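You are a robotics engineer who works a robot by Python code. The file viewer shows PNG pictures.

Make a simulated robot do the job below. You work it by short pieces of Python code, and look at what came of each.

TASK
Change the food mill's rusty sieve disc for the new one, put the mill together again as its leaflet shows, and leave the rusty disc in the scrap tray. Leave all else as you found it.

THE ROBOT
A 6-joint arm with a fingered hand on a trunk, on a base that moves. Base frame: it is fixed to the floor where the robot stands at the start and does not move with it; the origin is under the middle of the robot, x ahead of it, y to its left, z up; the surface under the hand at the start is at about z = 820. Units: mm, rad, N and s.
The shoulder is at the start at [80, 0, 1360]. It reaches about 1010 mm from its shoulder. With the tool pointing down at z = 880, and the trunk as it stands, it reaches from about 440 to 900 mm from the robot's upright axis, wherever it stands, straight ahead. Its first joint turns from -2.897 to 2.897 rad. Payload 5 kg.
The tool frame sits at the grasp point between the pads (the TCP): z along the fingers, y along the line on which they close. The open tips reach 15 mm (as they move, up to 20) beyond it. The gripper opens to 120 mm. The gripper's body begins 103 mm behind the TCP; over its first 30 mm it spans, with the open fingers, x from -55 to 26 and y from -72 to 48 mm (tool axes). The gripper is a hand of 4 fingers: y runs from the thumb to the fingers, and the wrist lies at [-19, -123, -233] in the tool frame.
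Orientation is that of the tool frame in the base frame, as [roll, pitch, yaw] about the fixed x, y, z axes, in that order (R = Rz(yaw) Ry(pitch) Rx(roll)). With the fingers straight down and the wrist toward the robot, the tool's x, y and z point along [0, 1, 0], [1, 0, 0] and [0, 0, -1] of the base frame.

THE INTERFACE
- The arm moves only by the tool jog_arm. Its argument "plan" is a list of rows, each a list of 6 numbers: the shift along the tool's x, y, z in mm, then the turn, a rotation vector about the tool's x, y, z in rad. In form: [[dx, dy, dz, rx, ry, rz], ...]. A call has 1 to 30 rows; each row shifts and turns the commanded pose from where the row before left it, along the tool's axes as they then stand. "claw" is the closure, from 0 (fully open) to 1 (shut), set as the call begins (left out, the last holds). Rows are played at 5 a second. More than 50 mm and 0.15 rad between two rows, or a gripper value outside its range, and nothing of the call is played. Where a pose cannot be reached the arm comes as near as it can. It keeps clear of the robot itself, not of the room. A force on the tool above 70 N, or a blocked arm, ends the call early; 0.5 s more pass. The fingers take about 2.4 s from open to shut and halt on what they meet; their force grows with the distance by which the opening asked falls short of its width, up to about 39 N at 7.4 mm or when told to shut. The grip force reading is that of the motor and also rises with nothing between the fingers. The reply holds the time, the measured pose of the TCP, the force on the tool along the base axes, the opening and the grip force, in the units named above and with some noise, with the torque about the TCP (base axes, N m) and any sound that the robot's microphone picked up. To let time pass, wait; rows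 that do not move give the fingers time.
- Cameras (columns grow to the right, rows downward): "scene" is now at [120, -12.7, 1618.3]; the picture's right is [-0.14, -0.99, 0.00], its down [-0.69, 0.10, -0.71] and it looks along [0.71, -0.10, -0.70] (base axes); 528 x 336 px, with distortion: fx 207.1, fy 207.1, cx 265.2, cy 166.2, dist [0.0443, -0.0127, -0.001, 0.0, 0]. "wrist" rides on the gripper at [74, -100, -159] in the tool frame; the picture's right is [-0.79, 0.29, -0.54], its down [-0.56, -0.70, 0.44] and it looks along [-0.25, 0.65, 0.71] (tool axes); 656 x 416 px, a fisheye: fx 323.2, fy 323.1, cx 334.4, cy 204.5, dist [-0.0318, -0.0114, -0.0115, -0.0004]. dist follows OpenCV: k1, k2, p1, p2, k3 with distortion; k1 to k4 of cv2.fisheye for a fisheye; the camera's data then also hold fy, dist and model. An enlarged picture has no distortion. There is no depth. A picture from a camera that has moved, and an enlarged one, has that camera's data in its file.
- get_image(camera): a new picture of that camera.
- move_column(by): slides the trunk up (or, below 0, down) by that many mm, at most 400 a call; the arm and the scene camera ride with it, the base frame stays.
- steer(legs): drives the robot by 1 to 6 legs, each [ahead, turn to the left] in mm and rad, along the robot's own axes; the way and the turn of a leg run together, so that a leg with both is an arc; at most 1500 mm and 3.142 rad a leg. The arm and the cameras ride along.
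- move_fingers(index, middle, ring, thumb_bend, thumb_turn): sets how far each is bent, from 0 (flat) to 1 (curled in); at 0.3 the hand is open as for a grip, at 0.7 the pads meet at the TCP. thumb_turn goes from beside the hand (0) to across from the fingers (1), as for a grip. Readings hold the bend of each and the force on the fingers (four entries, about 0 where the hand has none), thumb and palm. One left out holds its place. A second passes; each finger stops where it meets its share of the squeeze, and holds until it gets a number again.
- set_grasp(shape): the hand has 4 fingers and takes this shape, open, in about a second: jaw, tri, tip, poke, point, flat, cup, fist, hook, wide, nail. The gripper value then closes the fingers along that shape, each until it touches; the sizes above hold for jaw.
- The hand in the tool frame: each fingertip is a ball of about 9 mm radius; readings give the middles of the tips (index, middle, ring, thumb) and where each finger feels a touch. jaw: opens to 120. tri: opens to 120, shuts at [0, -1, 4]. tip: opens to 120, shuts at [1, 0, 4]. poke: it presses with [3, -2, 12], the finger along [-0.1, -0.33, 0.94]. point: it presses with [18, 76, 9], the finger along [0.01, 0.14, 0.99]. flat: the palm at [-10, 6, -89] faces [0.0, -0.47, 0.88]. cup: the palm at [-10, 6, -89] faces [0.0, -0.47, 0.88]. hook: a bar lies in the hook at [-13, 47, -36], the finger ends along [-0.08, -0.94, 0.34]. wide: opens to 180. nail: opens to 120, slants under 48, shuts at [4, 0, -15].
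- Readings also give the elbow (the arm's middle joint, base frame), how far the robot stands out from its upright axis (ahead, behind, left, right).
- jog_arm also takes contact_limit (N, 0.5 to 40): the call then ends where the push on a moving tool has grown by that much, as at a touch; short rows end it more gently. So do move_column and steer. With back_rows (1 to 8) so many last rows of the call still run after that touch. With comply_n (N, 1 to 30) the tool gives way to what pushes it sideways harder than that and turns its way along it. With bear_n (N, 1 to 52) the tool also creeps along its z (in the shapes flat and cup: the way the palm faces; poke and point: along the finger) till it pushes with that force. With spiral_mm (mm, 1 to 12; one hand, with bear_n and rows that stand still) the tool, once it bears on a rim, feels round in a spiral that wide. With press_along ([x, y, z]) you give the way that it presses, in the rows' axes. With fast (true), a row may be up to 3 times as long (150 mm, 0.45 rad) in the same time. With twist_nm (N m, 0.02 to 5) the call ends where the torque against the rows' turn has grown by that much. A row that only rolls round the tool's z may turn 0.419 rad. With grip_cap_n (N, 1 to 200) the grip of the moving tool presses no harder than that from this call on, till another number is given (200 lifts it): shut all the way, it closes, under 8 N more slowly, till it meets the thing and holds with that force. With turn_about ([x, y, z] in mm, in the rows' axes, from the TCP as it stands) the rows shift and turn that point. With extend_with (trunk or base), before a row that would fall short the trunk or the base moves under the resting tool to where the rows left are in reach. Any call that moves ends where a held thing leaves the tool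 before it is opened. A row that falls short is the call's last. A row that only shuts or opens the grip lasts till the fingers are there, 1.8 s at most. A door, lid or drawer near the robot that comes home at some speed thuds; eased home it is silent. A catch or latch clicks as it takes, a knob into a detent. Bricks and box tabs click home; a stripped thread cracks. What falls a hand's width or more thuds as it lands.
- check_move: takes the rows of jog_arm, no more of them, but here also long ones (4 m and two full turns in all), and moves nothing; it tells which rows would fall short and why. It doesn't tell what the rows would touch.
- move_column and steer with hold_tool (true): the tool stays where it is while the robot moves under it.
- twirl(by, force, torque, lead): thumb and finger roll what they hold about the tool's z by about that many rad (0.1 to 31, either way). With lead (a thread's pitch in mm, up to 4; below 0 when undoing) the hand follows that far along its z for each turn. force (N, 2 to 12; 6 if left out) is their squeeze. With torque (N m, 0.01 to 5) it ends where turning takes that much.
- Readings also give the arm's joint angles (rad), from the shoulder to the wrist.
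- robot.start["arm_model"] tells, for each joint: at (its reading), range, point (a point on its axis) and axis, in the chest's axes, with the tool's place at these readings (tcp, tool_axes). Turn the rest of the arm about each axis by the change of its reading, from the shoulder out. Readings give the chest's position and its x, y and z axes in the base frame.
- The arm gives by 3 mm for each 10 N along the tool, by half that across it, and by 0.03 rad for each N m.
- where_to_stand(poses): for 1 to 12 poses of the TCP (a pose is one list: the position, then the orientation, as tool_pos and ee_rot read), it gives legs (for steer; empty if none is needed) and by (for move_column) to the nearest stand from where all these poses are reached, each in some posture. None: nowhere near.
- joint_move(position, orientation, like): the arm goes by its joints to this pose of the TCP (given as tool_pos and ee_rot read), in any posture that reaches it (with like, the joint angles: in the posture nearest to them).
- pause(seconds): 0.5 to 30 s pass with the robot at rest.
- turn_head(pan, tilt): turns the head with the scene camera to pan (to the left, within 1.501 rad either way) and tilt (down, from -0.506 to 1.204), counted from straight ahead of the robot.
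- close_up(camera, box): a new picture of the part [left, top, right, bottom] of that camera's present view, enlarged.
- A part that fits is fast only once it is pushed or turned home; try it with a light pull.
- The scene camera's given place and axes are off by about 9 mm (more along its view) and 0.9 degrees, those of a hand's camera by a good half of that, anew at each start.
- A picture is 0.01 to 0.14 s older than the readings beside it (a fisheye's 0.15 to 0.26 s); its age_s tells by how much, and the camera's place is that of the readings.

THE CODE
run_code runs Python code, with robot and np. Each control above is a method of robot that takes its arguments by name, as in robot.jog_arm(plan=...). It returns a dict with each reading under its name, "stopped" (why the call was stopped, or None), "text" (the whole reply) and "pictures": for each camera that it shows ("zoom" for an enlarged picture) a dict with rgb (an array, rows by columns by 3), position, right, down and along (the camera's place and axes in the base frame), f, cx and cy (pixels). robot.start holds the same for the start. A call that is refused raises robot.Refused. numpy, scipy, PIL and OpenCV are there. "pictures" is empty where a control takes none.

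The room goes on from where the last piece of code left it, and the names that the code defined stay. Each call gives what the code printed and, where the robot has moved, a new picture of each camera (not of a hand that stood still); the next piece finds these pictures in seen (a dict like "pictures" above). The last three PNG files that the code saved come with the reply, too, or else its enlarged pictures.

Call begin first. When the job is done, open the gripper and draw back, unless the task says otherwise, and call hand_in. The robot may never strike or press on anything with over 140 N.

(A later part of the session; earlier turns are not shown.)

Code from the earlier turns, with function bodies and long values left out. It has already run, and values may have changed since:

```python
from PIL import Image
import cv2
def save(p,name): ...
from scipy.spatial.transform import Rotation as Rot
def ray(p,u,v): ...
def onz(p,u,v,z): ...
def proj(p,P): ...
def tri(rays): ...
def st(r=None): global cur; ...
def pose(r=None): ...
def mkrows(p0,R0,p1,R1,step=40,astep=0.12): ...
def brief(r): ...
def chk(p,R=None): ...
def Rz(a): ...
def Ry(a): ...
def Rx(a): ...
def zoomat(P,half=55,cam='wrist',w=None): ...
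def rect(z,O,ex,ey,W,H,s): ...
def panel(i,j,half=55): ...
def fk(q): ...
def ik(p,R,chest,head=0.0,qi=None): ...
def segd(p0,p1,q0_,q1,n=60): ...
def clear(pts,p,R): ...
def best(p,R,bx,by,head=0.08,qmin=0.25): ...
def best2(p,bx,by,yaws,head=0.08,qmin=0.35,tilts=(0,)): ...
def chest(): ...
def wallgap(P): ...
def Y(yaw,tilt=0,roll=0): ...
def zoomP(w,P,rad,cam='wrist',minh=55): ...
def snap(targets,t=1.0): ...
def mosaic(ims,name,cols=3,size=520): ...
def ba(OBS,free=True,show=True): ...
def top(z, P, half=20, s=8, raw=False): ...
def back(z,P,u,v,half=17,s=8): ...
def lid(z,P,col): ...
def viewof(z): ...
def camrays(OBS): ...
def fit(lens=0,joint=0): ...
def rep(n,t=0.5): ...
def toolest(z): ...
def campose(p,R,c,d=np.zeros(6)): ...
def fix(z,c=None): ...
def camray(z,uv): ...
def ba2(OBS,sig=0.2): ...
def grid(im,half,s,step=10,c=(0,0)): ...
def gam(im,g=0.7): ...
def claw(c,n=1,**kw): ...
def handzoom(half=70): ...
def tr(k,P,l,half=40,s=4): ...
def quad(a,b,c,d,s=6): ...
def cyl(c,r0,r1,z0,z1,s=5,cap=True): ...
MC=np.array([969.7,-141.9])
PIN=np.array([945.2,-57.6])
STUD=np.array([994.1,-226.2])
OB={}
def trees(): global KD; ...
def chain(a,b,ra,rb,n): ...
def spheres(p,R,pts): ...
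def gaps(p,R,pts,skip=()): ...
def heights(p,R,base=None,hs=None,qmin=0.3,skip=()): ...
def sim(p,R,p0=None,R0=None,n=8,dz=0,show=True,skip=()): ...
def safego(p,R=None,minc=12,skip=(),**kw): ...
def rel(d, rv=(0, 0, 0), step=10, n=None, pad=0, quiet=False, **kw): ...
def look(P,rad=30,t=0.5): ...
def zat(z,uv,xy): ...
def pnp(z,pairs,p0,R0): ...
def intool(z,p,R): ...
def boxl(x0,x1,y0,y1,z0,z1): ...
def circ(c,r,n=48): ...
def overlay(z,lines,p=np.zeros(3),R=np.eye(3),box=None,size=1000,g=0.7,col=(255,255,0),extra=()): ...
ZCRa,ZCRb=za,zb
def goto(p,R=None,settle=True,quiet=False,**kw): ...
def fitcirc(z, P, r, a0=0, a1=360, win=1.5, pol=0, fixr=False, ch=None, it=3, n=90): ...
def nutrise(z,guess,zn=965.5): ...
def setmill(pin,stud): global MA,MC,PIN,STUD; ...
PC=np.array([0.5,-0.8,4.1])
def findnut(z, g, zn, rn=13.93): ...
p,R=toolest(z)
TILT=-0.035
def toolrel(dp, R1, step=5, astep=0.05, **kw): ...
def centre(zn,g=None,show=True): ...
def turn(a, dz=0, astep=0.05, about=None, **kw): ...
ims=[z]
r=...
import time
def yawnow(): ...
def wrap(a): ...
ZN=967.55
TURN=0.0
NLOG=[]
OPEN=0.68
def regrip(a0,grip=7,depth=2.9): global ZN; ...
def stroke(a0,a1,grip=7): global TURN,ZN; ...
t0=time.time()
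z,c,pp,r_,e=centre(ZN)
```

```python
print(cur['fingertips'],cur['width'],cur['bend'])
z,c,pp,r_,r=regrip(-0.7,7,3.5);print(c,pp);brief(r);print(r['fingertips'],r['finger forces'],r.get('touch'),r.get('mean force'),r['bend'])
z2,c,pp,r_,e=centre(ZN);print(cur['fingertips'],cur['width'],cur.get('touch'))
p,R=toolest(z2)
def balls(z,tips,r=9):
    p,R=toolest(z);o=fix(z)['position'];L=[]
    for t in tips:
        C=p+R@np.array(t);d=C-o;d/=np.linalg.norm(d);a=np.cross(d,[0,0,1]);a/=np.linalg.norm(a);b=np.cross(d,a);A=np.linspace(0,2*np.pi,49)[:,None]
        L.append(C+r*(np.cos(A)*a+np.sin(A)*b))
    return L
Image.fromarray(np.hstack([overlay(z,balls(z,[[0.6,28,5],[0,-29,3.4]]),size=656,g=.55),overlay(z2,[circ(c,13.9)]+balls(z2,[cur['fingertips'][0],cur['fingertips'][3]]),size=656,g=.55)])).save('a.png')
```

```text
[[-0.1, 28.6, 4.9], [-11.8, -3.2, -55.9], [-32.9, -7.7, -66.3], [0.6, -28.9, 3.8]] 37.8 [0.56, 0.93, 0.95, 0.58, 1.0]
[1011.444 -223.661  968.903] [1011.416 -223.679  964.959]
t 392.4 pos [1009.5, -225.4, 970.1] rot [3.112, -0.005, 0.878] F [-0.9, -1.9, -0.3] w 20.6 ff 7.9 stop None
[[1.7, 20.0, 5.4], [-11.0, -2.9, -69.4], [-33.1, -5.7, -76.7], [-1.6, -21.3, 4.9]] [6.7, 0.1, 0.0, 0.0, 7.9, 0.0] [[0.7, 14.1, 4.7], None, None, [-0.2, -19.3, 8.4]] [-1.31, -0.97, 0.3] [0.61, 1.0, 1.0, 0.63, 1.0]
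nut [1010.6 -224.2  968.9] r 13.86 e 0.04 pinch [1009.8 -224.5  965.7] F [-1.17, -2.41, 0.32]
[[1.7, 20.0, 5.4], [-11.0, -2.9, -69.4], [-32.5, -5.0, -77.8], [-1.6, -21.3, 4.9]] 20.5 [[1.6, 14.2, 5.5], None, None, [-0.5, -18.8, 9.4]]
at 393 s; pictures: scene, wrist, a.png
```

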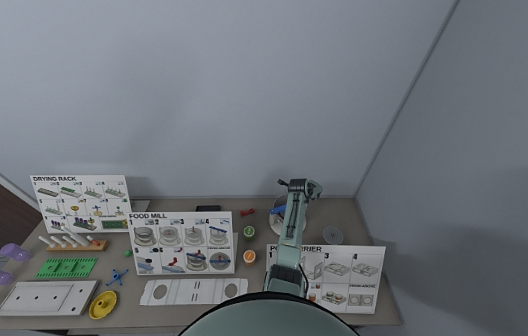

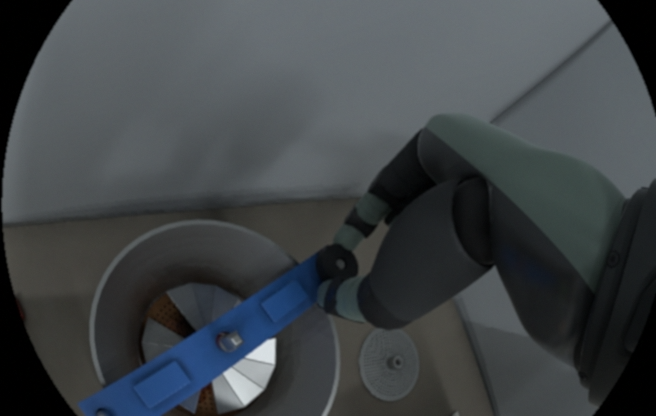

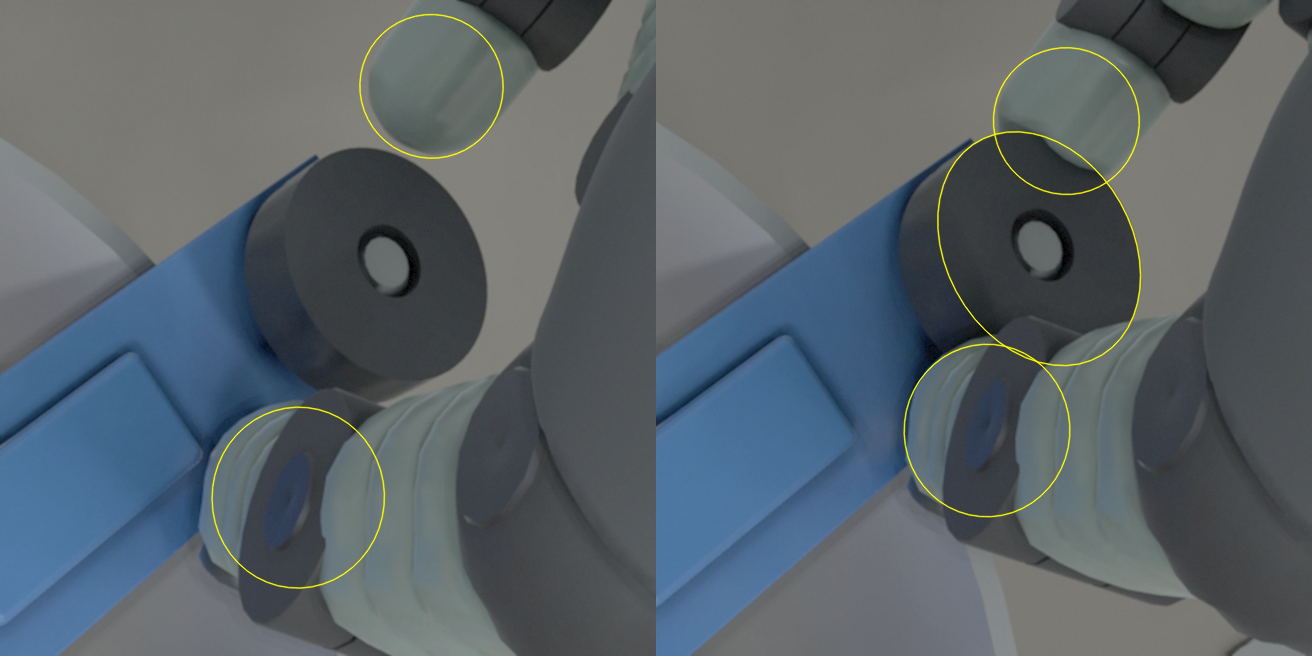

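```python
def stroke(a0,a1,grip=6):
    global ZN,TURN
    z,c,pp,r_,r=regrip(a0,grip,depth=min(5.0,ZN-966.3));w0=r['width'];F0=r.get('mean force');tp=r['fingertips'];tc=r.get('touch')
    a=a1-a0;dz=a/2/np.pi*1.25;Fm=0
    for k in range(3):
        r=turn(a/3,dz/3,astep=0.07);Fm=max(Fm,np.linalg.norm(r['force']))
        if r['stopped'] or np.linalg.norm(r['force'])>6 or abs(r['width']-w0)>4: brief(r);raise RuntimeError('stroke')
    ZN+=dz;TURN+=a;NLOG.append(z)
    print('turn %.1f ZN %.1f nut %s r %.2f w %.1f %.1f F0 %s Fmax %.1f Mz %s'%(TURN,ZN,c[:2].round(1),r_,w0,r['width'],F0,Fm,r['moment'][2]),tp[0],tp[3],tc[3] if tc else None)
t0=time.time()
for i in range(3): stroke(-0.7,1.0)
for i in range(5): stroke(-1.25,1.0)
claw(OPEN,3);z,c,pp,r_,e=centre(ZN);print(time.time()-t0)
mosaic([gam(i['rgb'],.55) for i in [NLOG[-5],NLOG[-3],NLOG[-1],z]],'a.png',4,440)
```

```text
turn 8.5 ZN 969.2 nut [1010.4 -223.9] r 13.80 w 20.9 20.5 F0 [0.78, -1.0, 0.77] Fmax 3.8 Mz -0.05 [1.4, 19.4, 6.1] [0.3, -22.2, 2.8] [1.2, -14.8, 3.6]
turn 10.2 ZN 969.6 nut [1011.2 -224.1] r 13.86 w 21.0 18.8 F0 [-1.55, -0.69, -0.07] Fmax 1.9 Mz -0.05 [2.6, 19.9, 5.0] [-1.8, -22.2, 4.1] [-0.1, -20.2, 9.6]
turn 11.9 ZN 969.9 nut [1010.3 -223.5] r 13.85 w 25.2 26.0 F0 [0.08, -0.3, -0.1] Fmax 0.9 Mz -0.06 [0.8, 20.0, 5.8] [-0.1, -22.4, 2.9] [0.9, -13.9, 3.0]
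Traceback (most recent call last):
  File "code53", line 13, in <module>
    for i in range(5): stroke(-1.25,1.0)
                       ~~~~~~^^^^^^^^^^^
  File "code53", line 4, in stroke
    z,c,pp,r_,r=regrip(a0,grip,depth=min(5.0,ZN-966.3));w0=r['width'];F0=r.get('mean force');tp=r['fingertips'];tc=r.get('touch')
                ~~~~~~^^^^^^^^^^^^^^^^^^^^^^^^^^^^^^^^^
  File "code51", line 16, in regrip
    save(z,'a.png');raise RuntimeError('nut fit %s %s %s %s'%(c,pp,r_,e))
                    ^^^^^^^^^^^^^^^^^^^^^^^^^^^^^^^^^^^^^^^^^^^^^^^^^^^^^
RuntimeError: nut fit [1011.892 -222.206  969.917] [1006.166 -228.501  966.907] 16.873060170063194 0.30566507920051933
at 445 s; pictures: scene, wrist, a.png
```

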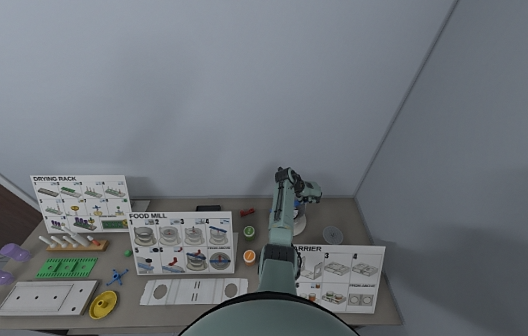

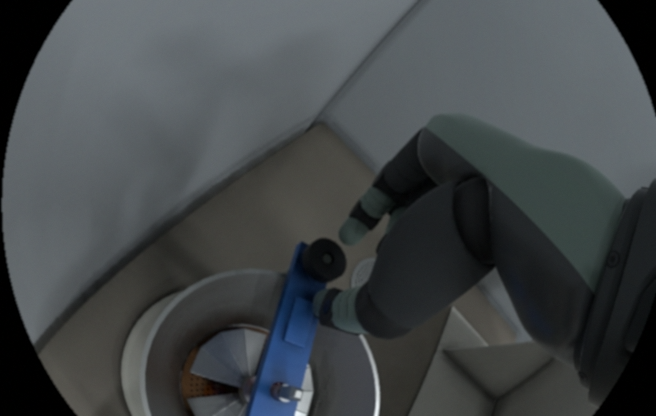

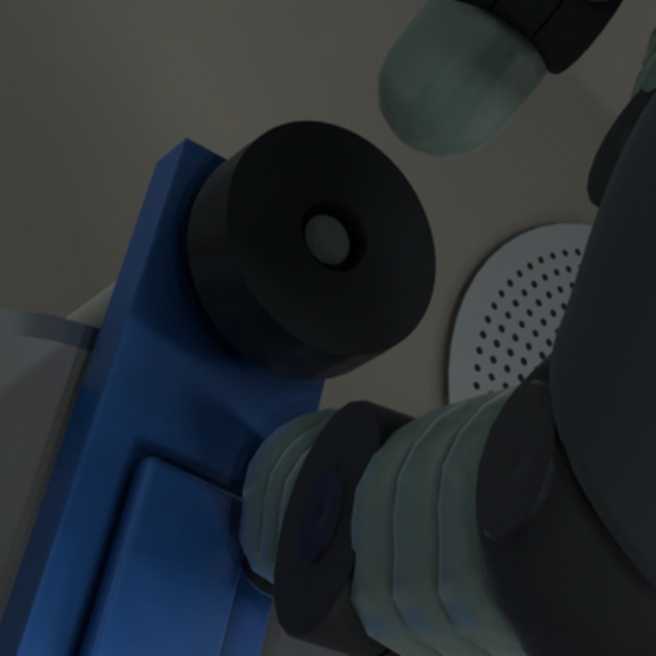

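```python
print(cur['text'])
r=st(robot.pause(seconds=2));brief(r);print(r['mean force'],r['finger forces'])
def findnut(z,g,zn,rn=13.9):
    # coarse: darkest blob of the nut's size; fine: the far half of its top circle
    im=top(z,[g[0],g[1],zn],30,4).astype(np.float32).mean(2)
    yy,xx=np.mgrid[-68:69,-68:69]/4.;rr=np.hypot(xx,yy);o=fix(z)['position'];a=np.arctan2(g[1]-o[1],g[0]-o[0])
    far=(-yy*np.cos(a)-xx*np.sin(a))>0
    K=(((rr>14.3)&(rr<16.5)&far)/((rr>14.3)&(rr<16.5)&far).sum()-((rr>11)&(rr<13.5))/((rr>11)&(rr<13.5)).sum()).astype(np.float32)
    S=cv2.filter2D(np.log(im+8),-1,K)[80:160,80:160];v,u=np.unravel_index(S.argmax(),S.shape);g=[g[0]+10-v/4,g[1]+10-u/4]
    a=np.degrees(a)
    c2,r2,e2=fitcirc(z,[g[0],g[1],zn],rn,a-85,a+85,2,pol=1,it=4)
    c3,r3,e3=fitcirc(z,c2,rn,a-85,a+85,1,pol=1,fixr=True)
    return c3,r2,e3
z,c,pp,r_,e=centre(ZN)
Image.fromarray(overlay(z,[circ(c,13.9)],size=656,g=.55)).save('a.png')
```

```text
clock: 444.6
tool_pos: [1005.1, -229.4, 971.8]
ee_rot: [3.094, -0.002, 0.327]
force: [-7.7, -3.2, 1.2]
mean force: [-7.51, -3.31, 1.47]
moment: [0.01, 0.14, 0.3]
width: 38.4
finger_force: 0.0
shape: tip
bend: [0.56, 0.93, 0.95, 0.57, 1.0]
finger forces: [0.1, 0.0, 0.1, 0.1, 9.1, 0.1]
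fingertips: [[-0.8, 28.4, 5.4], [-11.2, -4.0, -56.2], [-33.1, -8.4, -65.4], [-3.6, -29.4, 2.7]]
touch: [-, -, -, [1.5, -34.9, 12.1]]
joint angles: [0.147, 0.531, 0.0, 1.065, -0.648, -1.34, 1.241]
elbow: [602.7, -83.2, 1224.2]
trunk travel left (down, up): [-838.0, 2.0]
robot x, y, heading: [285.1, -75.3, 0.069]
stands out: [762.0, 296.0, 338.0, 338.0]
chest position: [284.7, -72.8, 1559.5]
chest axes: [[0.9973, 0.0739, 0.0011], [-0.0739, 0.9973, 0.0004], [-0.0011, -0.0005, 1.0]]
head pan, tilt: [0.0, 0.799]
t 447.2 pos [1008.4, -228.1, 972.1] rot [3.093, -0.004, 0.322] F [-3.0, -4.1, 0.9] w 38.1 ff 0.1 stop None
[-5.17, -4.22, 1.07] [0.0, 0.0, 0.0, 0.0, 6.2, 0.0]
nut [1019.3 -218.7  969.9] r 17.55 e 0.35 pinch [1008.4 -227.4  966.9] F [-3.45, -4.14, 0.55]
at 448 s; pictures: scene, wrist, a.png
```

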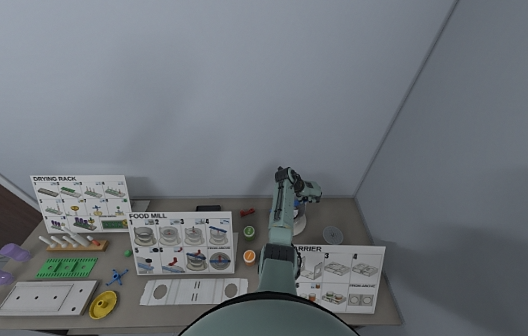

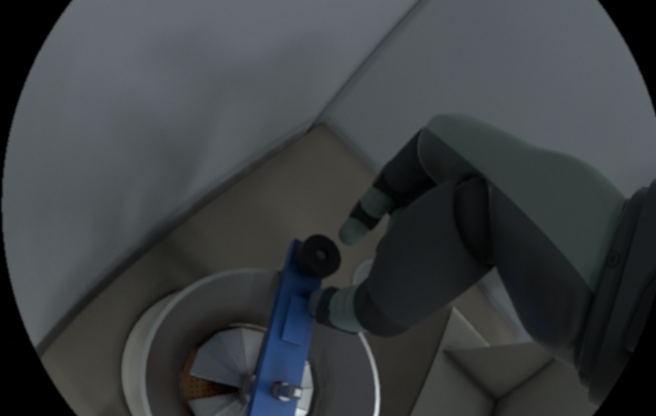

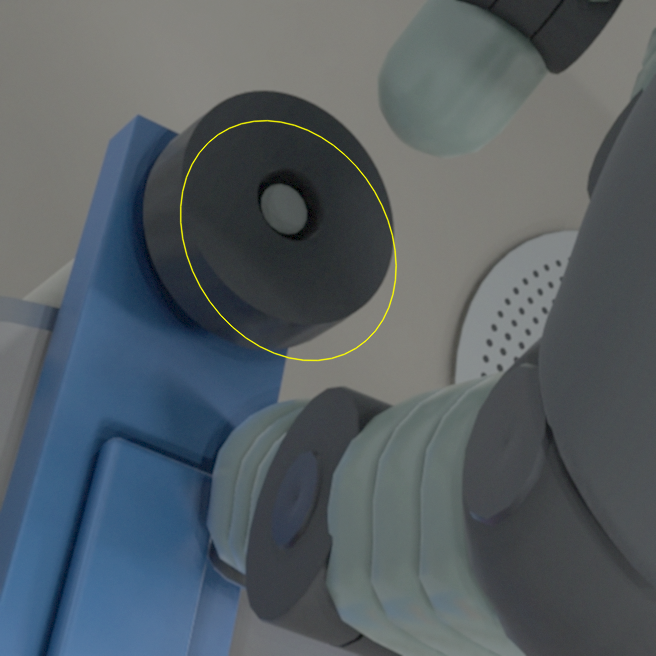

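```python
for i in range(4):
    r=turn(0.1,0,astep=0.025);r=st(robot.pause(seconds=0.5));brief(r);print(r['mean force'],r['finger forces'])
rel([0,0,30],step=5)
safego([1005,-226,1030],Y(0.1))
MT=dict(pin=([944,-64,960],35),shaft=([978,-145,970],35),stud=([1011,-226,965],35))
Va=snap(MT,0.5)
mosaic([grid(gam(top(V[k],P,20,12),.55),20,12,5) for V in(Va,) for k,P in(('pin',[944,-64,960]),('shaft',[978,-145,977.2]),('stud',[1011,-226,968]))],'a.png',3,480)
```

```text
t 449.5 pos [1009.4, -226.3, 971.4] rot [3.098, -0.005, 0.422] F [-1.5, 0.0, 0.2] w 39.8 ff 0.1 stop None
[-1.6, -0.95, -0.06] [0.0, 0.0, 0.0, 0.0, 1.7, 0.0]
t 451.3 pos [1009.6, -226.3, 971.2] rot [3.101, -0.005, 0.523] F [-0.7, 0.2, -0.3] w 38.6 ff 0.2 stop None
[-0.14, -0.14, 0.3] [0.0, 0.0, 0.1, 0.0, 0.3, 0.0]
t 452.8 pos [1008.4, -225.0, 971.1] rot [3.102, -0.003, 0.621] F [-0.2, -0.4, 0.9] w 38.5 ff 0.1 stop None
[0.21, 0.32, -0.32] [0.1, 0.0, 0.1, 0.0, 0.0, 0.0]
t 454.5 pos [1009.3, -226.3, 971.9] rot [3.099, -0.006, 0.721] F [-0.4, -1.2, 0.3] w 38.5 ff 0.0 stop None
[0.08, -0.17, -0.06] [0.0, 0.1, 0.0, 0.0, 0.1, 0.0]
t 455.9 pos [1010.1, -226.1, 1000.7] rot [3.099, -0.006, 0.719] F [-0.1, -0.1, 0.2] w 38.5 ff 0.1 stop None
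t 458.5 pos [1003.9, -227.1, 1030.0] rot [3.137, -0.002, 1.672] F [0.5, -0.2, 0.4] w 38.5 ff 0.0 stop None
at 459 s; pictures: scene, wrist, a.png
```

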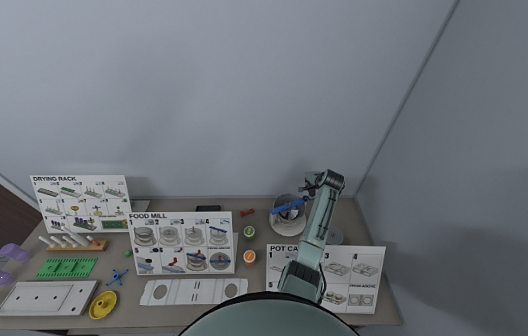

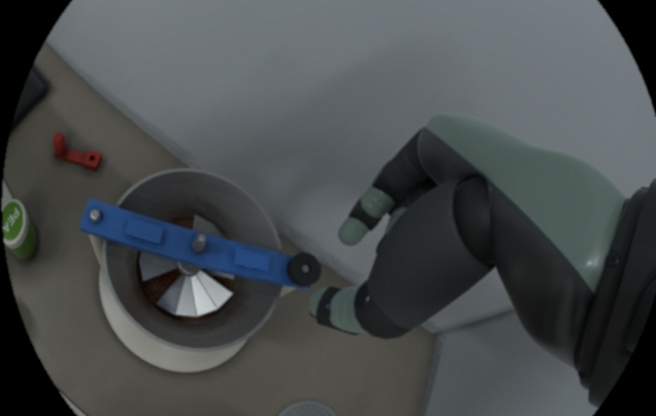

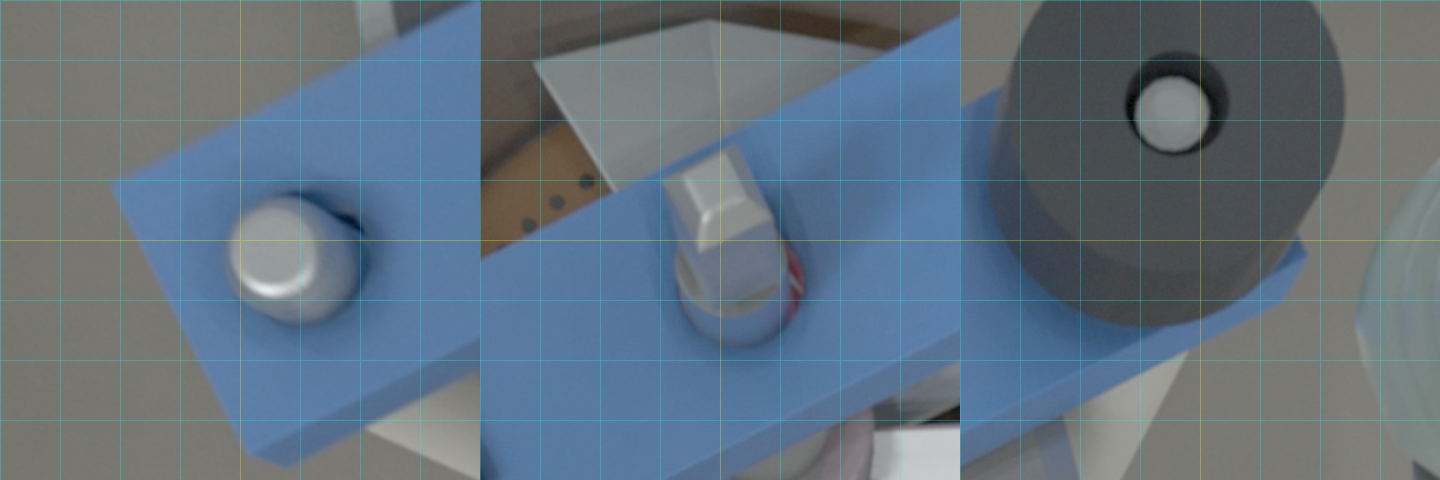

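```python
setmill([943.0,-66.5],[1021.5,-223.6])
for y_ in(-0.5,0.9,1.0): sim([1021.5,-223.6,971],Y(y_,TILT),skip=('nut',))
safego([1021.5,-223.6,990],Y(-0.4,TILT),step=15)
z,c,pp,r_,e=centre(ZN)
rel([c[0]-pp[0],c[1]-pp[1],967-pp[2]],step=4,contact_limit=3)
_regrip=regrip
def regrip(a0,grip=7,depth=2.9):
    claw(OPEN,3)
    a=wrap(a0-yawnow())
    if abs(a)>0.02:
        for k in range(3):
            r=turn(a/3,0,astep=0.12)
            if np.linalg.norm(r['force'])>3.5 or max(r['finger forces'])>1.5: brief(r);raise RuntimeError('touch on the way back')
    return _regrip(a0,grip,depth)
t0=time.time()
for i in range(8): stroke(-0.5,0.9)
claw(OPEN,3);z,c,pp,r_,e=centre(ZN);print(time.time()-t0)
mosaic([gam(i['rgb'],.55) for i in [NLOG[-5],NLOG[-3],NLOG[-1],z]],'a.png',4,440)
```

```text
mill [ 982.2 -145. ] 0.463
gaps {'hand': (29, 'mill'), 'wrist': (141, 'shaft'), 'fore': (71, 'pc'), 'up': (152, 'pc')} ikerr 0.0 q [ 0.28  0.42  0.    1.26 -0.21 -1.03  0.34]
gaps {'hand': (29, 'mill'), 'wrist': (112, 'wall'), 'fore': (103, 'pc'), 'up': (151, 'pc')} ikerr 0.0 q [ 0.51  0.82  0.    0.53  0.7  -1.25 -1.52]
gaps {'hand': (29, 'mill'), 'wrist': (104, 'wall'), 'fore': (104, 'pc'), 'up': (151, 'pc')} ikerr 1.1 q [ 0.51  0.98  0.    0.21  0.74 -1.18 -1.72]
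t 460.8 pos [1022.8, -222.2, 989.3] rot [3.105, 0.001, 1.174] F [0.6, 0.9, -0.5] w 38.5 ff 0.1 stop None
nut [1022.2 -222.3  969.9] r 13.84 e 0.02 pinch [1022.2 -222.2  985.1] F [-0.04, 0.06, 0.3]
t 462.7 pos [1021.2, -222.0, 970.9] rot [3.107, 0.001, 1.175] F [-1.1, -0.1, -0.6] w 38.5 ff 0.0 stop None
turn 13.3 ZN 970.2 nut [1021.1 -222.1] r 13.86 w 23.1 22.8 F0 [-0.23, 0.02, 0.23] Fmax 1.1 Mz -0.05 [1.6, 20.5, 5.1] [-0.2, -23.0, 3.1] [0.5, -14.8, 3.6]
turn 14.7 ZN 970.5 nut [1021.1 -221.8] r 13.83 w 21.9 22.7 F0 [1.46, -0.59, 0.07] Fmax 3.5 Mz -0.03 [0.6, 20.3, 5.1] [0.9, -23.1, 3.1] [-1.7, -15.6, 4.5]
turn 16.1 ZN 970.8 nut [1021.  -221.3] r 13.78 w 25.5 25.5 F0 [0.83, -0.3, -0.06] Fmax 2.2 Mz -0.03 [0.4, 20.2, 4.9] [0.3, -22.0, 2.7] [1.3, -13.9, 3.4]
turn 17.5 ZN 971.0 nut [1021.5 -222.1] r 13.80 w 24.9 24.6 F0 [0.28, -0.04, 0.19] Fmax 1.9 Mz -0.06 [0.9, 20.8, 5.1] [0.1, -22.5, 3.3] [-0.1, -14.9, 5.6]
turn 18.9 ZN 971.3 nut [1021.6 -222.1] r 13.85 w 25.8 24.9 F0 [-0.62, -0.22, -0.05] Fmax 2.1 Mz -0.03 [0.9, 19.8, 3.9] [0.1, -21.7, 2.8] [0.9, -14.7, 4.4]
turn 20.3 ZN 971.6 nut [1021.  -221.7] r 13.77 w 21.3 20.3 F0 [0.97, -0.13, 0.26] Fmax 3.0 Mz -0.02 [1.2, 19.3, 5.6] [0.3, -21.9, 3.2] [0.0, -14.9, 3.6]
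turn 21.7 ZN 971.9 nut [1020.3 -222.2] r 13.77 w 27.2 23.7 F0 [0.05, -0.1, 0.08] Fmax 1.7 Mz 0.01 [0.3, 21.1, 4.4] [0.4, -22.3, 3.6] [-1.3, -13.6, 2.6]
turn 23.1 ZN 972.1 nut [1021.  -222.3] r 13.78 w 24.2 25.1 F0 [-0.23, 0.11, 0.15] Fmax 2.6 Mz 0.01 [0.4, 21.9, 4.2] [0.3, -20.8, 3.3] [1.0, -13.0, 4.2]
nut [1021.4 -223.   972.1] r 13.81 e 0.04 pinch [1020.8 -221.7  966.8] F [0.2, -0.03, -0.37]
174.24162554740906
at 589 s; pictures: scene, wrist, a.png
```

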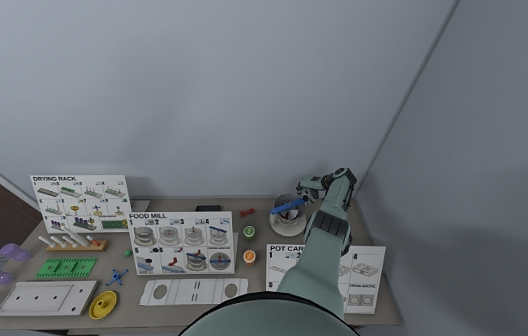

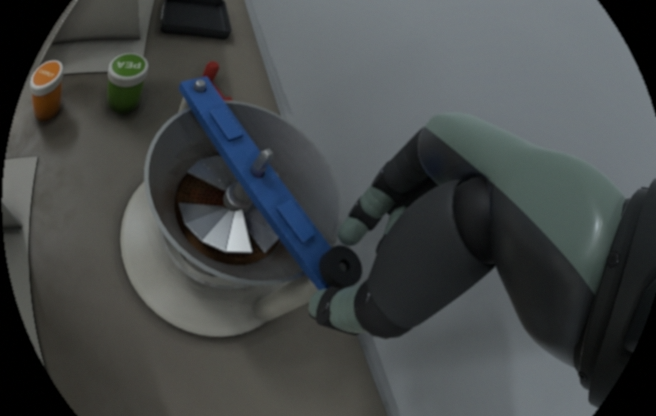

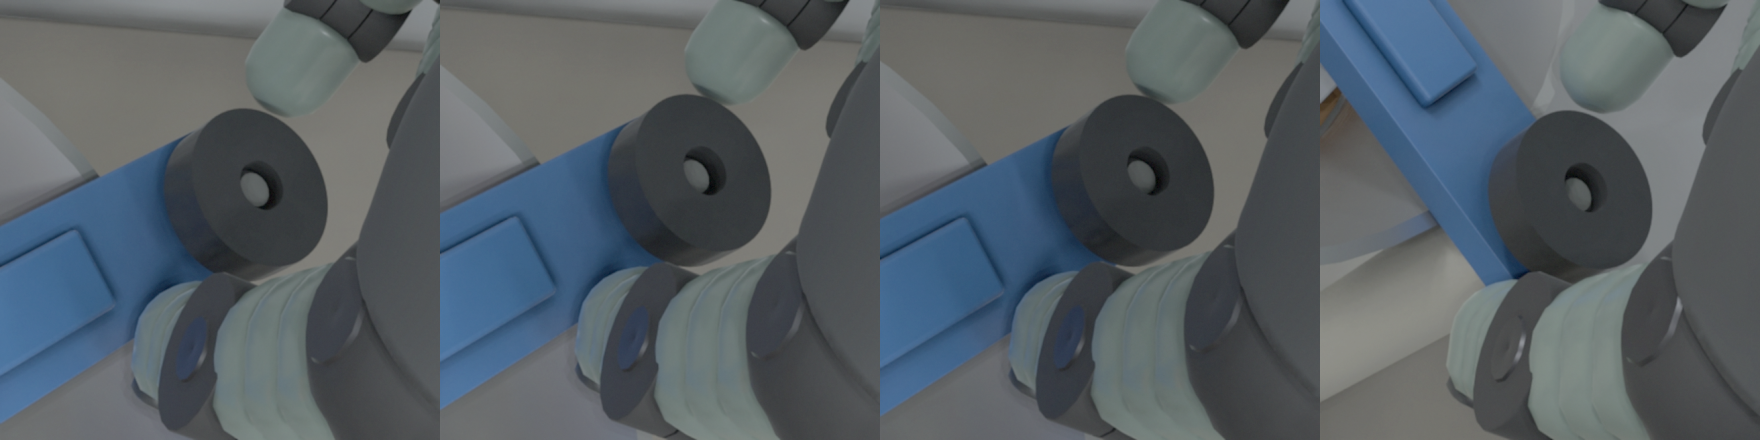

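```python
def studdepth(z,c):
    o=fix(z)['position'];d=(c[:2]-o[:2])/(o[2]-c[2]);a=np.degrees(np.arctan2(d[1],d[0]));dep=c[2]-968
    g=c[:2]-d*dep;cs,rs,e=fitcirc(z,[g[0],g[1],c[2]],3.0*0.98,a-60,a+60,1.5,pol=-1,fixr=True)
    return (c[:2]-cs[:2])@d/(d@d)*1.02,e
print(studdepth(z,c),ZN-968)
def pull(d=2.5):
    f0=np.array(st(robot.pause(seconds=0.5))['mean force'])
    r=rel([0,0,d],n=2,pad=3,quiet=True);f1=np.array(r['mean force']);w=r['width']
    free=(f1[2]-f0[2])>-1.0
    if not free: rel([0,0,-d],n=1,pad=1,quiet=True)
    print('   pull dF',(f1-f0).round(1),'w',w,'free' if free else '')
    return free
for i in range(8):
    stroke(-0.55,0.9)
    if pull(): break
z,c,pp,r_,e=centre(ZN);print(studdepth(z,c),ZN-968)
mosaic([gam(i['rgb'],.55) for i in [NLOG[-1],z]],'a.png',2,600)
```

```text
(np.float64(3.0462022171516683), np.float64(0.020793374798433018)) 4.1455989817787895
turn 24.5 ZN 972.4 nut [1021.2 -221. ] r 13.73 w 21.8 21.7 F0 [0.18, -0.08, -0.04] Fmax 1.3 Mz -0.02 [1.0, 21.0, 5.2] [-0.1, -21.2, 3.6] [-0.7, -13.3, 3.6]
   pull dF [-0.1 -0.3 -0.5] w 21.7 free
nut [1023.  -222.3  972.4] r 13.91 e 0.04 pinch [1020.9 -222.1  969.7] F [-0.39, -0.25, -0.23]
(np.float64(5.553755604535109), np.float64(0.02961132254135168)) 4.434067316132882
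at 606 s; pictures: scene, wrist, a.png
```

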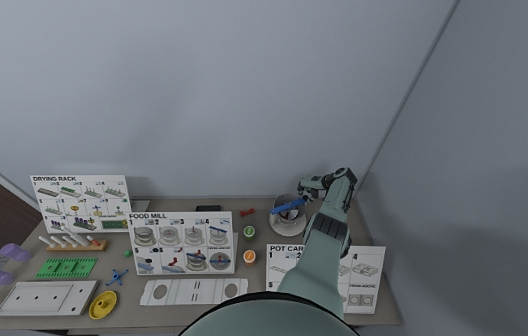

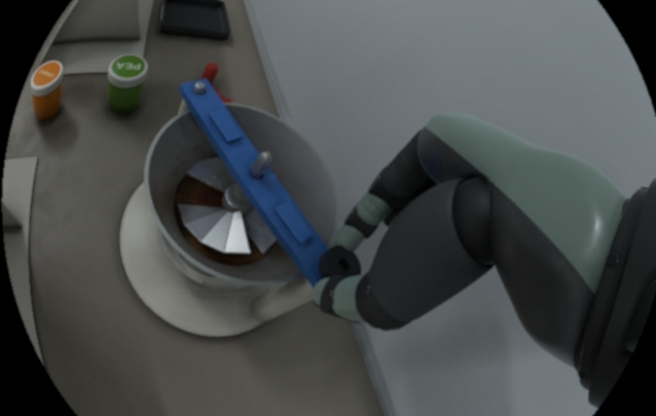

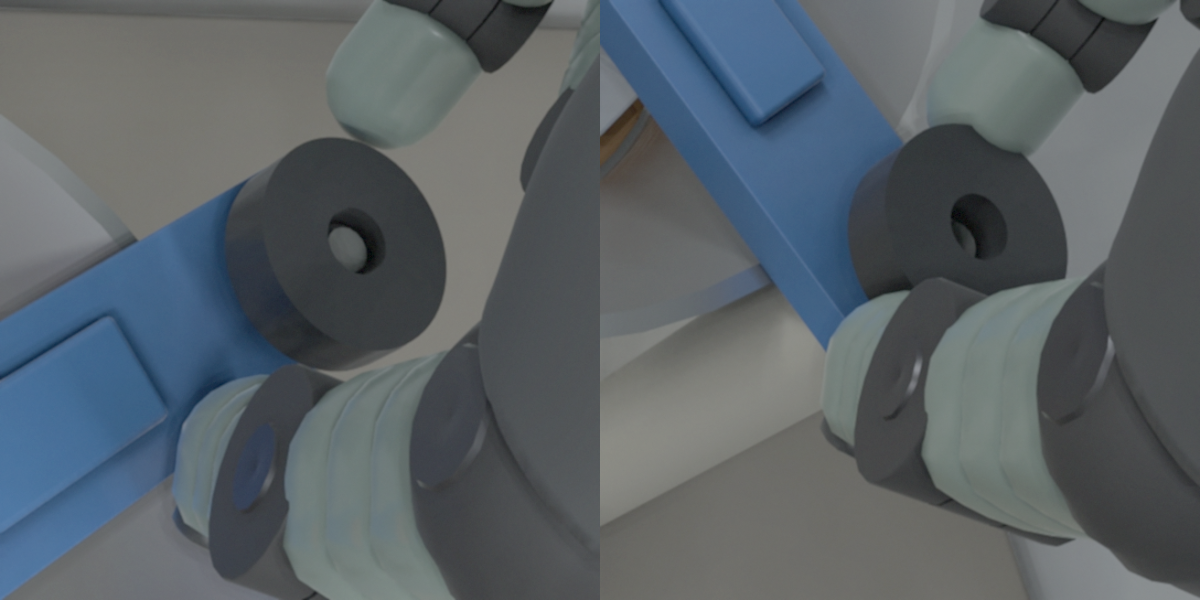

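```python
r=rel([0,0,10],step=2,contact_limit=3)
r=rel([0,0,25],step=5,contact_limit=3)
V=snap(dict(nut=(pose()[0]+[0,0,-4],28),stud=([1021,-222,960],28),pin=([943,-66,960],28),crank=([1015,60,832],45)),0.5)
print(cur['fingertips'],cur['width'],cur['finger forces'])
mosaic([gam(V[k]['rgb'],.55) for k in('nut','stud')],'a.png',2,656)
del OB['nut'];trees()
mosaic([grid(gam(top(z,[1021,51,832.5],20,12),.6),20,12,5) for z in(ZCRa,ZCRb)],'b.png',2,480)
```

```text
t 607.8 pos [1021.3, -222.3, 983.7] rot [3.102, 0.002, 2.472] F [-0.3, -0.5, -0.5] w 21.7 ff 6.3 stop None
t 609.2 pos [1021.1, -222.1, 1008.5] rot [3.102, 0.002, 2.472] F [0.6, 0.6, -0.7] w 21.7 ff 6.3 stop None
[[1.5, 19.9, 4.9], [-10.6, -2.7, -68.8], [-32.4, -4.9, -78.6], [-0.2, -21.6, 3.9]] 21.7 [6.0, 0.0, 0.0, 0.0, 5.9, 0.0]
at 610 s; pictures: scene, wrist, a.png, b.png
```

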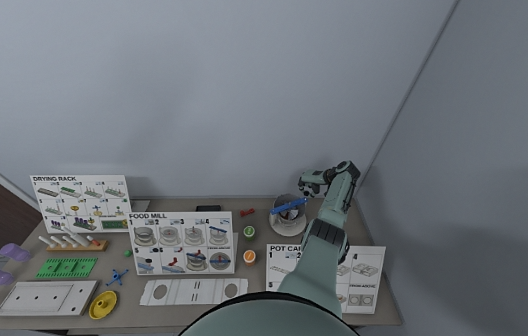

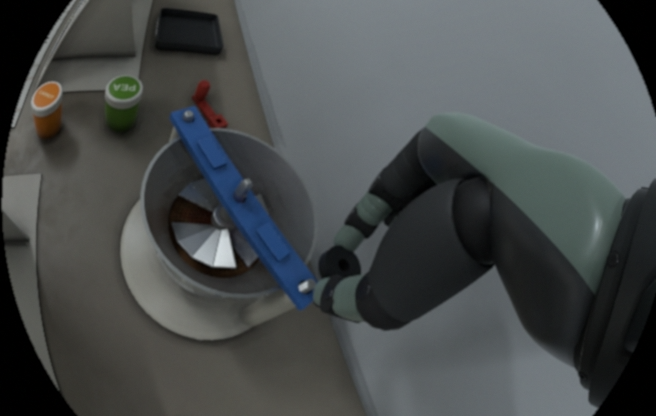

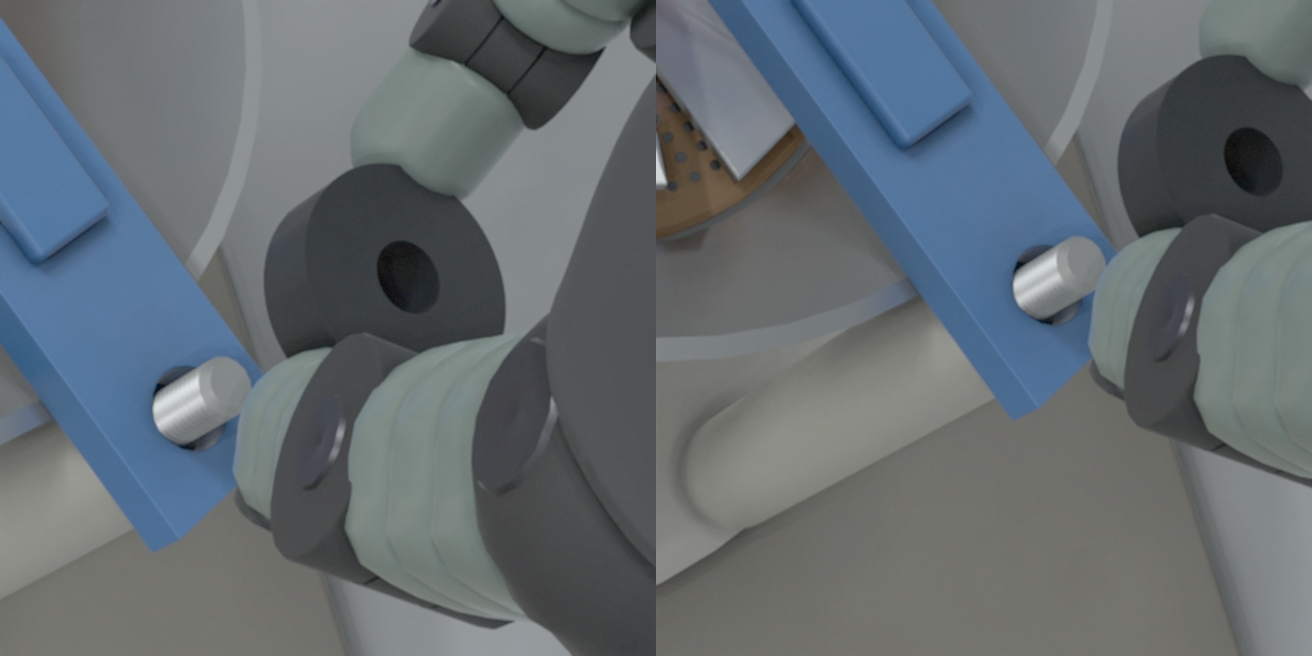

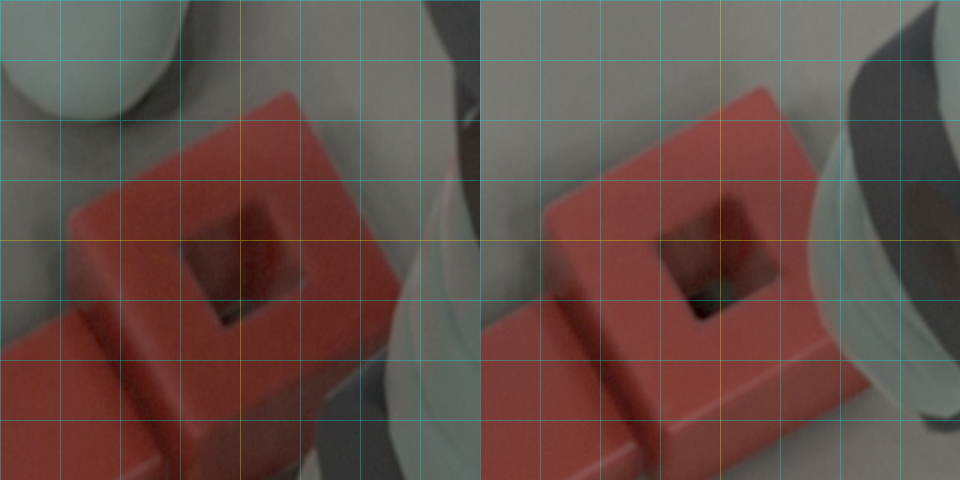

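```python
def nutinhand(z=None):
    # centre of the nut's top in the tool frame; depth from its apparent radius
    p,R=pose()
    if z is None: z=look(p+R@[0,0,4],26)
    p,R=toolest(z);g=p+R@np.array([0.5,-0.8,0.]);o=fix(z)['position']
    c,r_,e=findnut(z,g,g[2]);a=np.degrees(np.arctan2(g[1]-o[1],g[0]-o[0]))
    ch,rh,eh=fitcirc(z,c,4.15,0,360,1.2,pol=1)
    print('nut in tool',(R.T@(c-p)).round(2),'r',round(r_,2),round(e,2),'hole',(R.T@(ch-p)).round(2),round(rh,2),round(eh,2))
    return z,R.T@(c-p),R.T@(ch-p)
z,nc,nh=nutinhand(V['nut']);ZNUT1=z
safego([1015,-220,1040],step=20)
safego([1020,50,1040],Y(0.5,TILT),astep=0.1)
safego([1020,51,875],Y(0.5,TILT),step=20)
z=look([1019,51,840],35);z2,nc,nh=nutinhand()
p,R=toolest(z);print(p+R@nc)
mosaic([gam(z['rgb'],.55),grid(gam(top(z,[1019.3,51,832.5],20,12),.6),20,12,5)],'a.png',2,600)
```

```text
nut in tool [-0.51 -0.7   0.01] r 13.81 0.04 hole [-0.55 -0.57  0.01] 4.32 0.02
t 611.1 pos [1015.1, -220.5, 1040.2] rot [3.102, 0.002, 2.472] F [-0.1, 0.8, 0.4] w 21.7 ff 5.7 stop None
t 613.5 pos [1020.7, 52.3, 1040.1] rot [3.11, -0.002, 2.066] F [0.0, 0.1, -0.3] w 19.0 ff 6.2 stop None
t 616.2 pos [1020.5, 50.0, 875.5] rot [3.104, 0.001, 2.077] F [1.0, 0.4, 0.3] w 19.0 ff 6.1 stop None
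nut in tool [-0.77 -1.17 -0.01] r 13.66 0.08 hole [-0.75 -1.12 -0.01] 4.33 0.04
[1020.048   48.468  874.977]
at 617 s; pictures: scene, wrist, a.png
```

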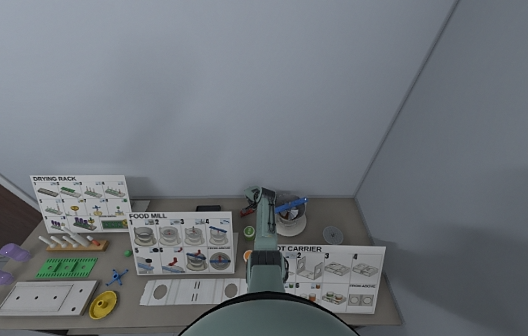

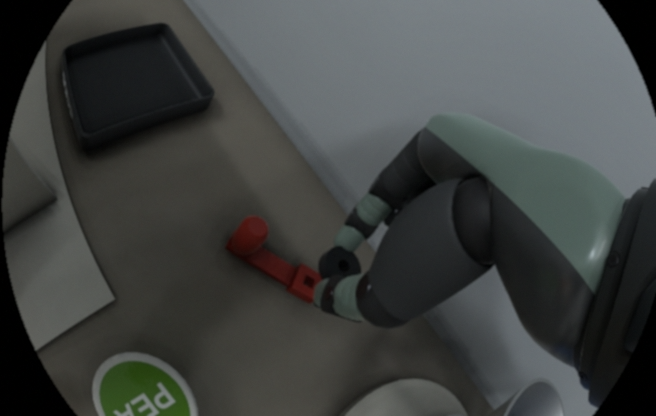

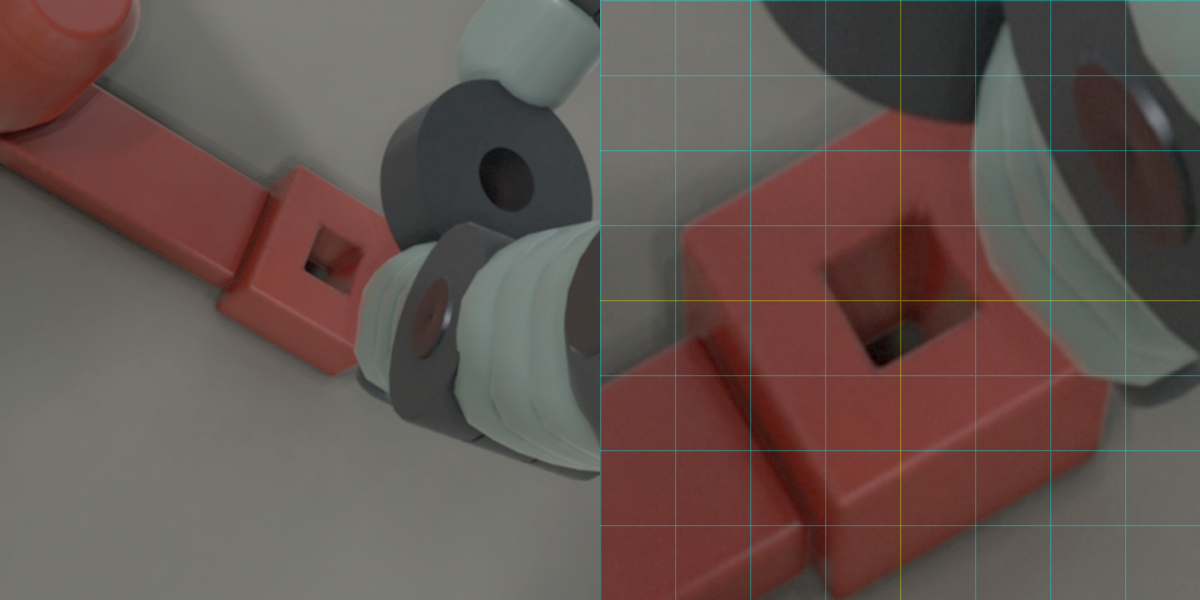

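```python
rel([0,2.6,-24],step=6,contact_limit=3)
r=rel([0,0,-10],step=1,contact_limit=2)
z=look([1019,51,840],35);print(cur['tool_pos'],cur['mean force'])
claw(0.66,4)
z2=look([1019,51,840],35)
rel([0,0,30],step=10)
z3=look([1019,51,840],35)
mosaic([gam(i['rgb'],.55) for i in(z,z2,z3)],'a.png',3,500)
```

```text
t 618.7 pos [1020.9, 52.7, 852.7] rot [3.104, -0.001, 2.075] F [-0.1, -0.5, 0.1] w 19.2 ff 5.2 stop None
t 621.1 pos [1020.9, 52.2, 844.6] rot [3.104, 0.001, 2.077] F [-0.7, -0.3, 1.3] w 19.7 ff 6.1 stop stopped in row 10: the force on the tool changed by as much as was asked; the commanded pose now lies on the row's line, as far along as the tool got
[1021.0, 52.2, 844.6] [-0.69, 0.22, 1.41]
t 625.3 pos [1019.6, 52.0, 875.2] rot [3.104, 0.001, 2.075] F [0.4, -0.1, 0.2] w 37.5 ff 0.1 stop None
at 626 s; pictures: scene, wrist, a.png
```

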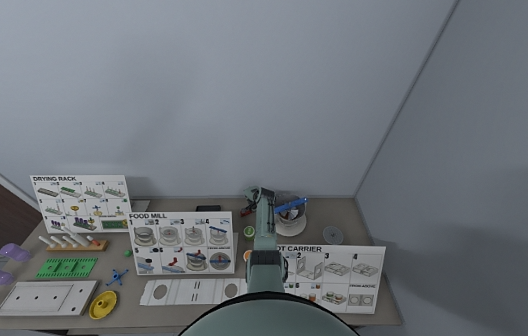

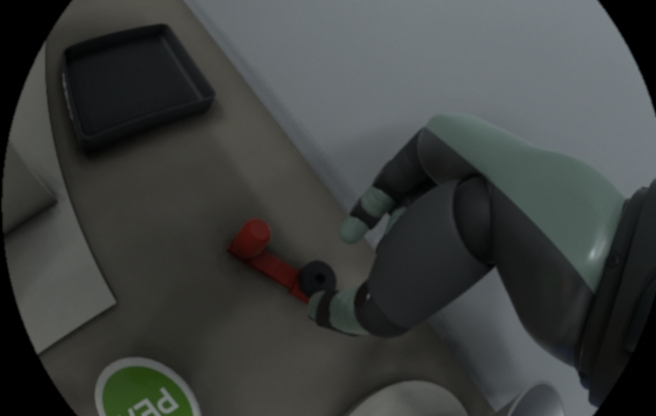

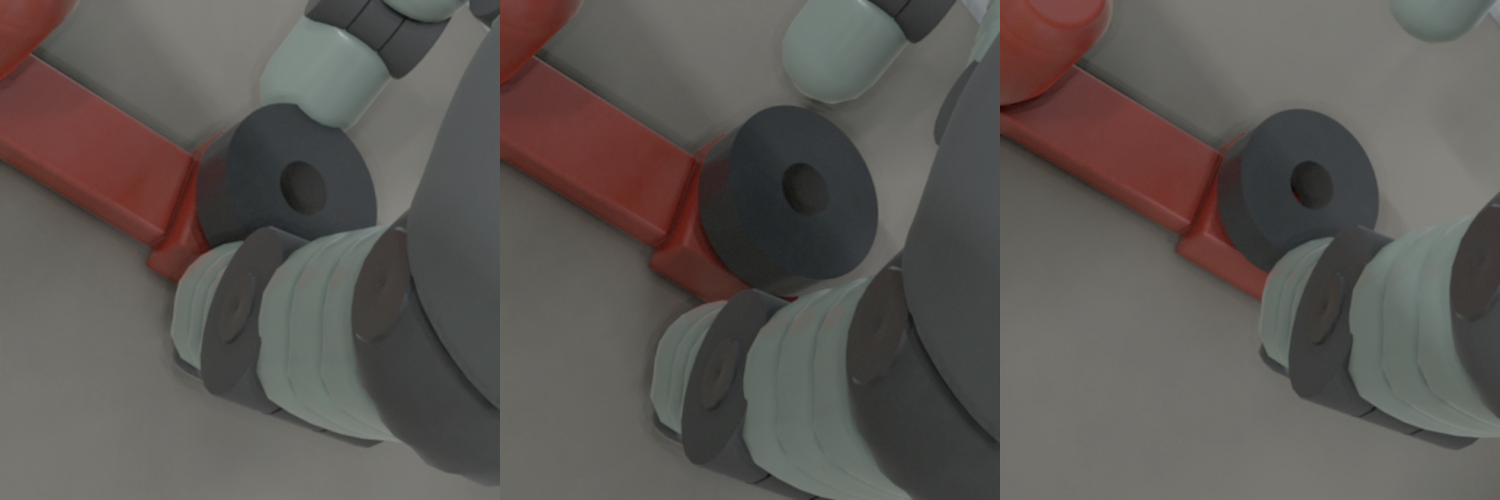

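```python
OB['crank']=np.vstack([cyl([1020,51],14,14,820,845),cyl([992,100],10,10,820,858)]);trees()
safego([1021,50,1040],step=30)
st(robot.set_grasp(shape='tri'));claw(0.62,2)
safego([965,-170,1050],Y(0.463))
MT=dict(pin=([943,-66,958],28),shaft=([982,-145,965],28),stud=([1021.5,-222,962],28))
Va=snap(MT,0.5)
mosaic([grid(gam(top(Va[k],P,20,12),.55),20,12,5) for k,P in(('pin',[943,-66,960]),('shaft',[982,-145,977.2]),('stud',[1021.5,-222,968]))],'a.png',3,480)
res=[]
for x in(1000,1025,1050):
  for y in(-360,-390,-420):
    for y_ in(-1.2,-0.9,-0.6,-0.3,0):
        R=Y(y_);E=[np.array([x,y,0])+s*105*R[:,0] for s in np.linspace(-1,1,11)]
        dn=min(np.linalg.norm(e[:2]-[909,-370]) for e in E)-63;dm=min(np.linalg.norm(e[:2]-MC) for e in E)-113;dw=min(1114-0.069*e[1]-e[0]-13 for e in E)
        if min(dn,dm,dw)<20: continue
        H=heights([x,y,833],R,hs=list(range(1540,1380,-10)),qmin=0.4,skip=('bridge',))
        if H: res.append((min(v[0] for v in H[0][2].values()),x,y,y_,round(dn),round(dm),round(dw),H[0]))
for r_ in sorted(res,key=lambda t:-t[0])[:8]: print(r_)
```

```text
t 628.0 pos [1020.7, 49.2, 1039.7] rot [3.104, -0.001, 2.077] F [1.0, 0.4, 0.6] w 37.5 ff 0.1 stop None
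t 633.9 pos [964.6, -168.7, 1050.5] rot [3.14, 0.003, 2.032] F [0.3, 0.2, 0.2] w 45.5 ff 0.1 stop None
(26, 1000, -420, -0.9, 33, 119, 43, (1500, 0.47, {'hand': (51, 'mill'), 'wrist': (123, 'mill'), 'fore': (26, 'pc'), 'up': (118, 'pc')}))
(25, 1000, -420, -0.6, 41, 90, 65, (1510, 0.4, {'hand': (51, 'rwall'), 'wrist': (105, 'pc'), 'fore': (25, 'pc'), 'up': (133, 'pc')}))
(25, 1025, -360, -0.6, 28, 51, 36, (1510, 0.49, {'hand': (25, 'mill'), 'wrist': (87, 'mill'), 'fore': (28, 'pc'), 'up': (119, 'pc')}))
(23, 1050, -360, -0.3, 69, 38, 38, (1470, 0.49, {'hand': (30, 'wall'), 'wrist': (104, 'mill'), 'fore': (23, 'pc'), 'up': (97, 'pc')}))
(21, 1025, -390, -0.6, 44, 75, 38, (1490, 0.51, {'hand': (42, 'mill'), 'wrist': (114, 'mill'), 'fore': (21, 'pc'), 'up': (109, 'pc')}))
(21, 1050, -390, -0.3, 78, 62, 40, (1450, 0.46, {'hand': (32, 'wall'), 'wrist': (118, 'rwall'), 'fore': (21, 'pc'), 'up': (91, 'pc')}))
(19, 1025, -360, -0.3, 45, 23, 63, (1500, 0.51, {'hand': (42, 'mill'), 'wrist': (109, 'mill'), 'fore': (19, 'pc'), 'up': (117, 'pc')}))
(18, 1000, -390, -0.6, 24, 63, 63, (1520, 0.52, {'hand': (49, 'mill'), 'wrist': (107, 'pc'), 'fore': (18, 'pc'), 'up': (130, 'pc')}))
at 634 s; pictures: scene, wrist, a.png
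```

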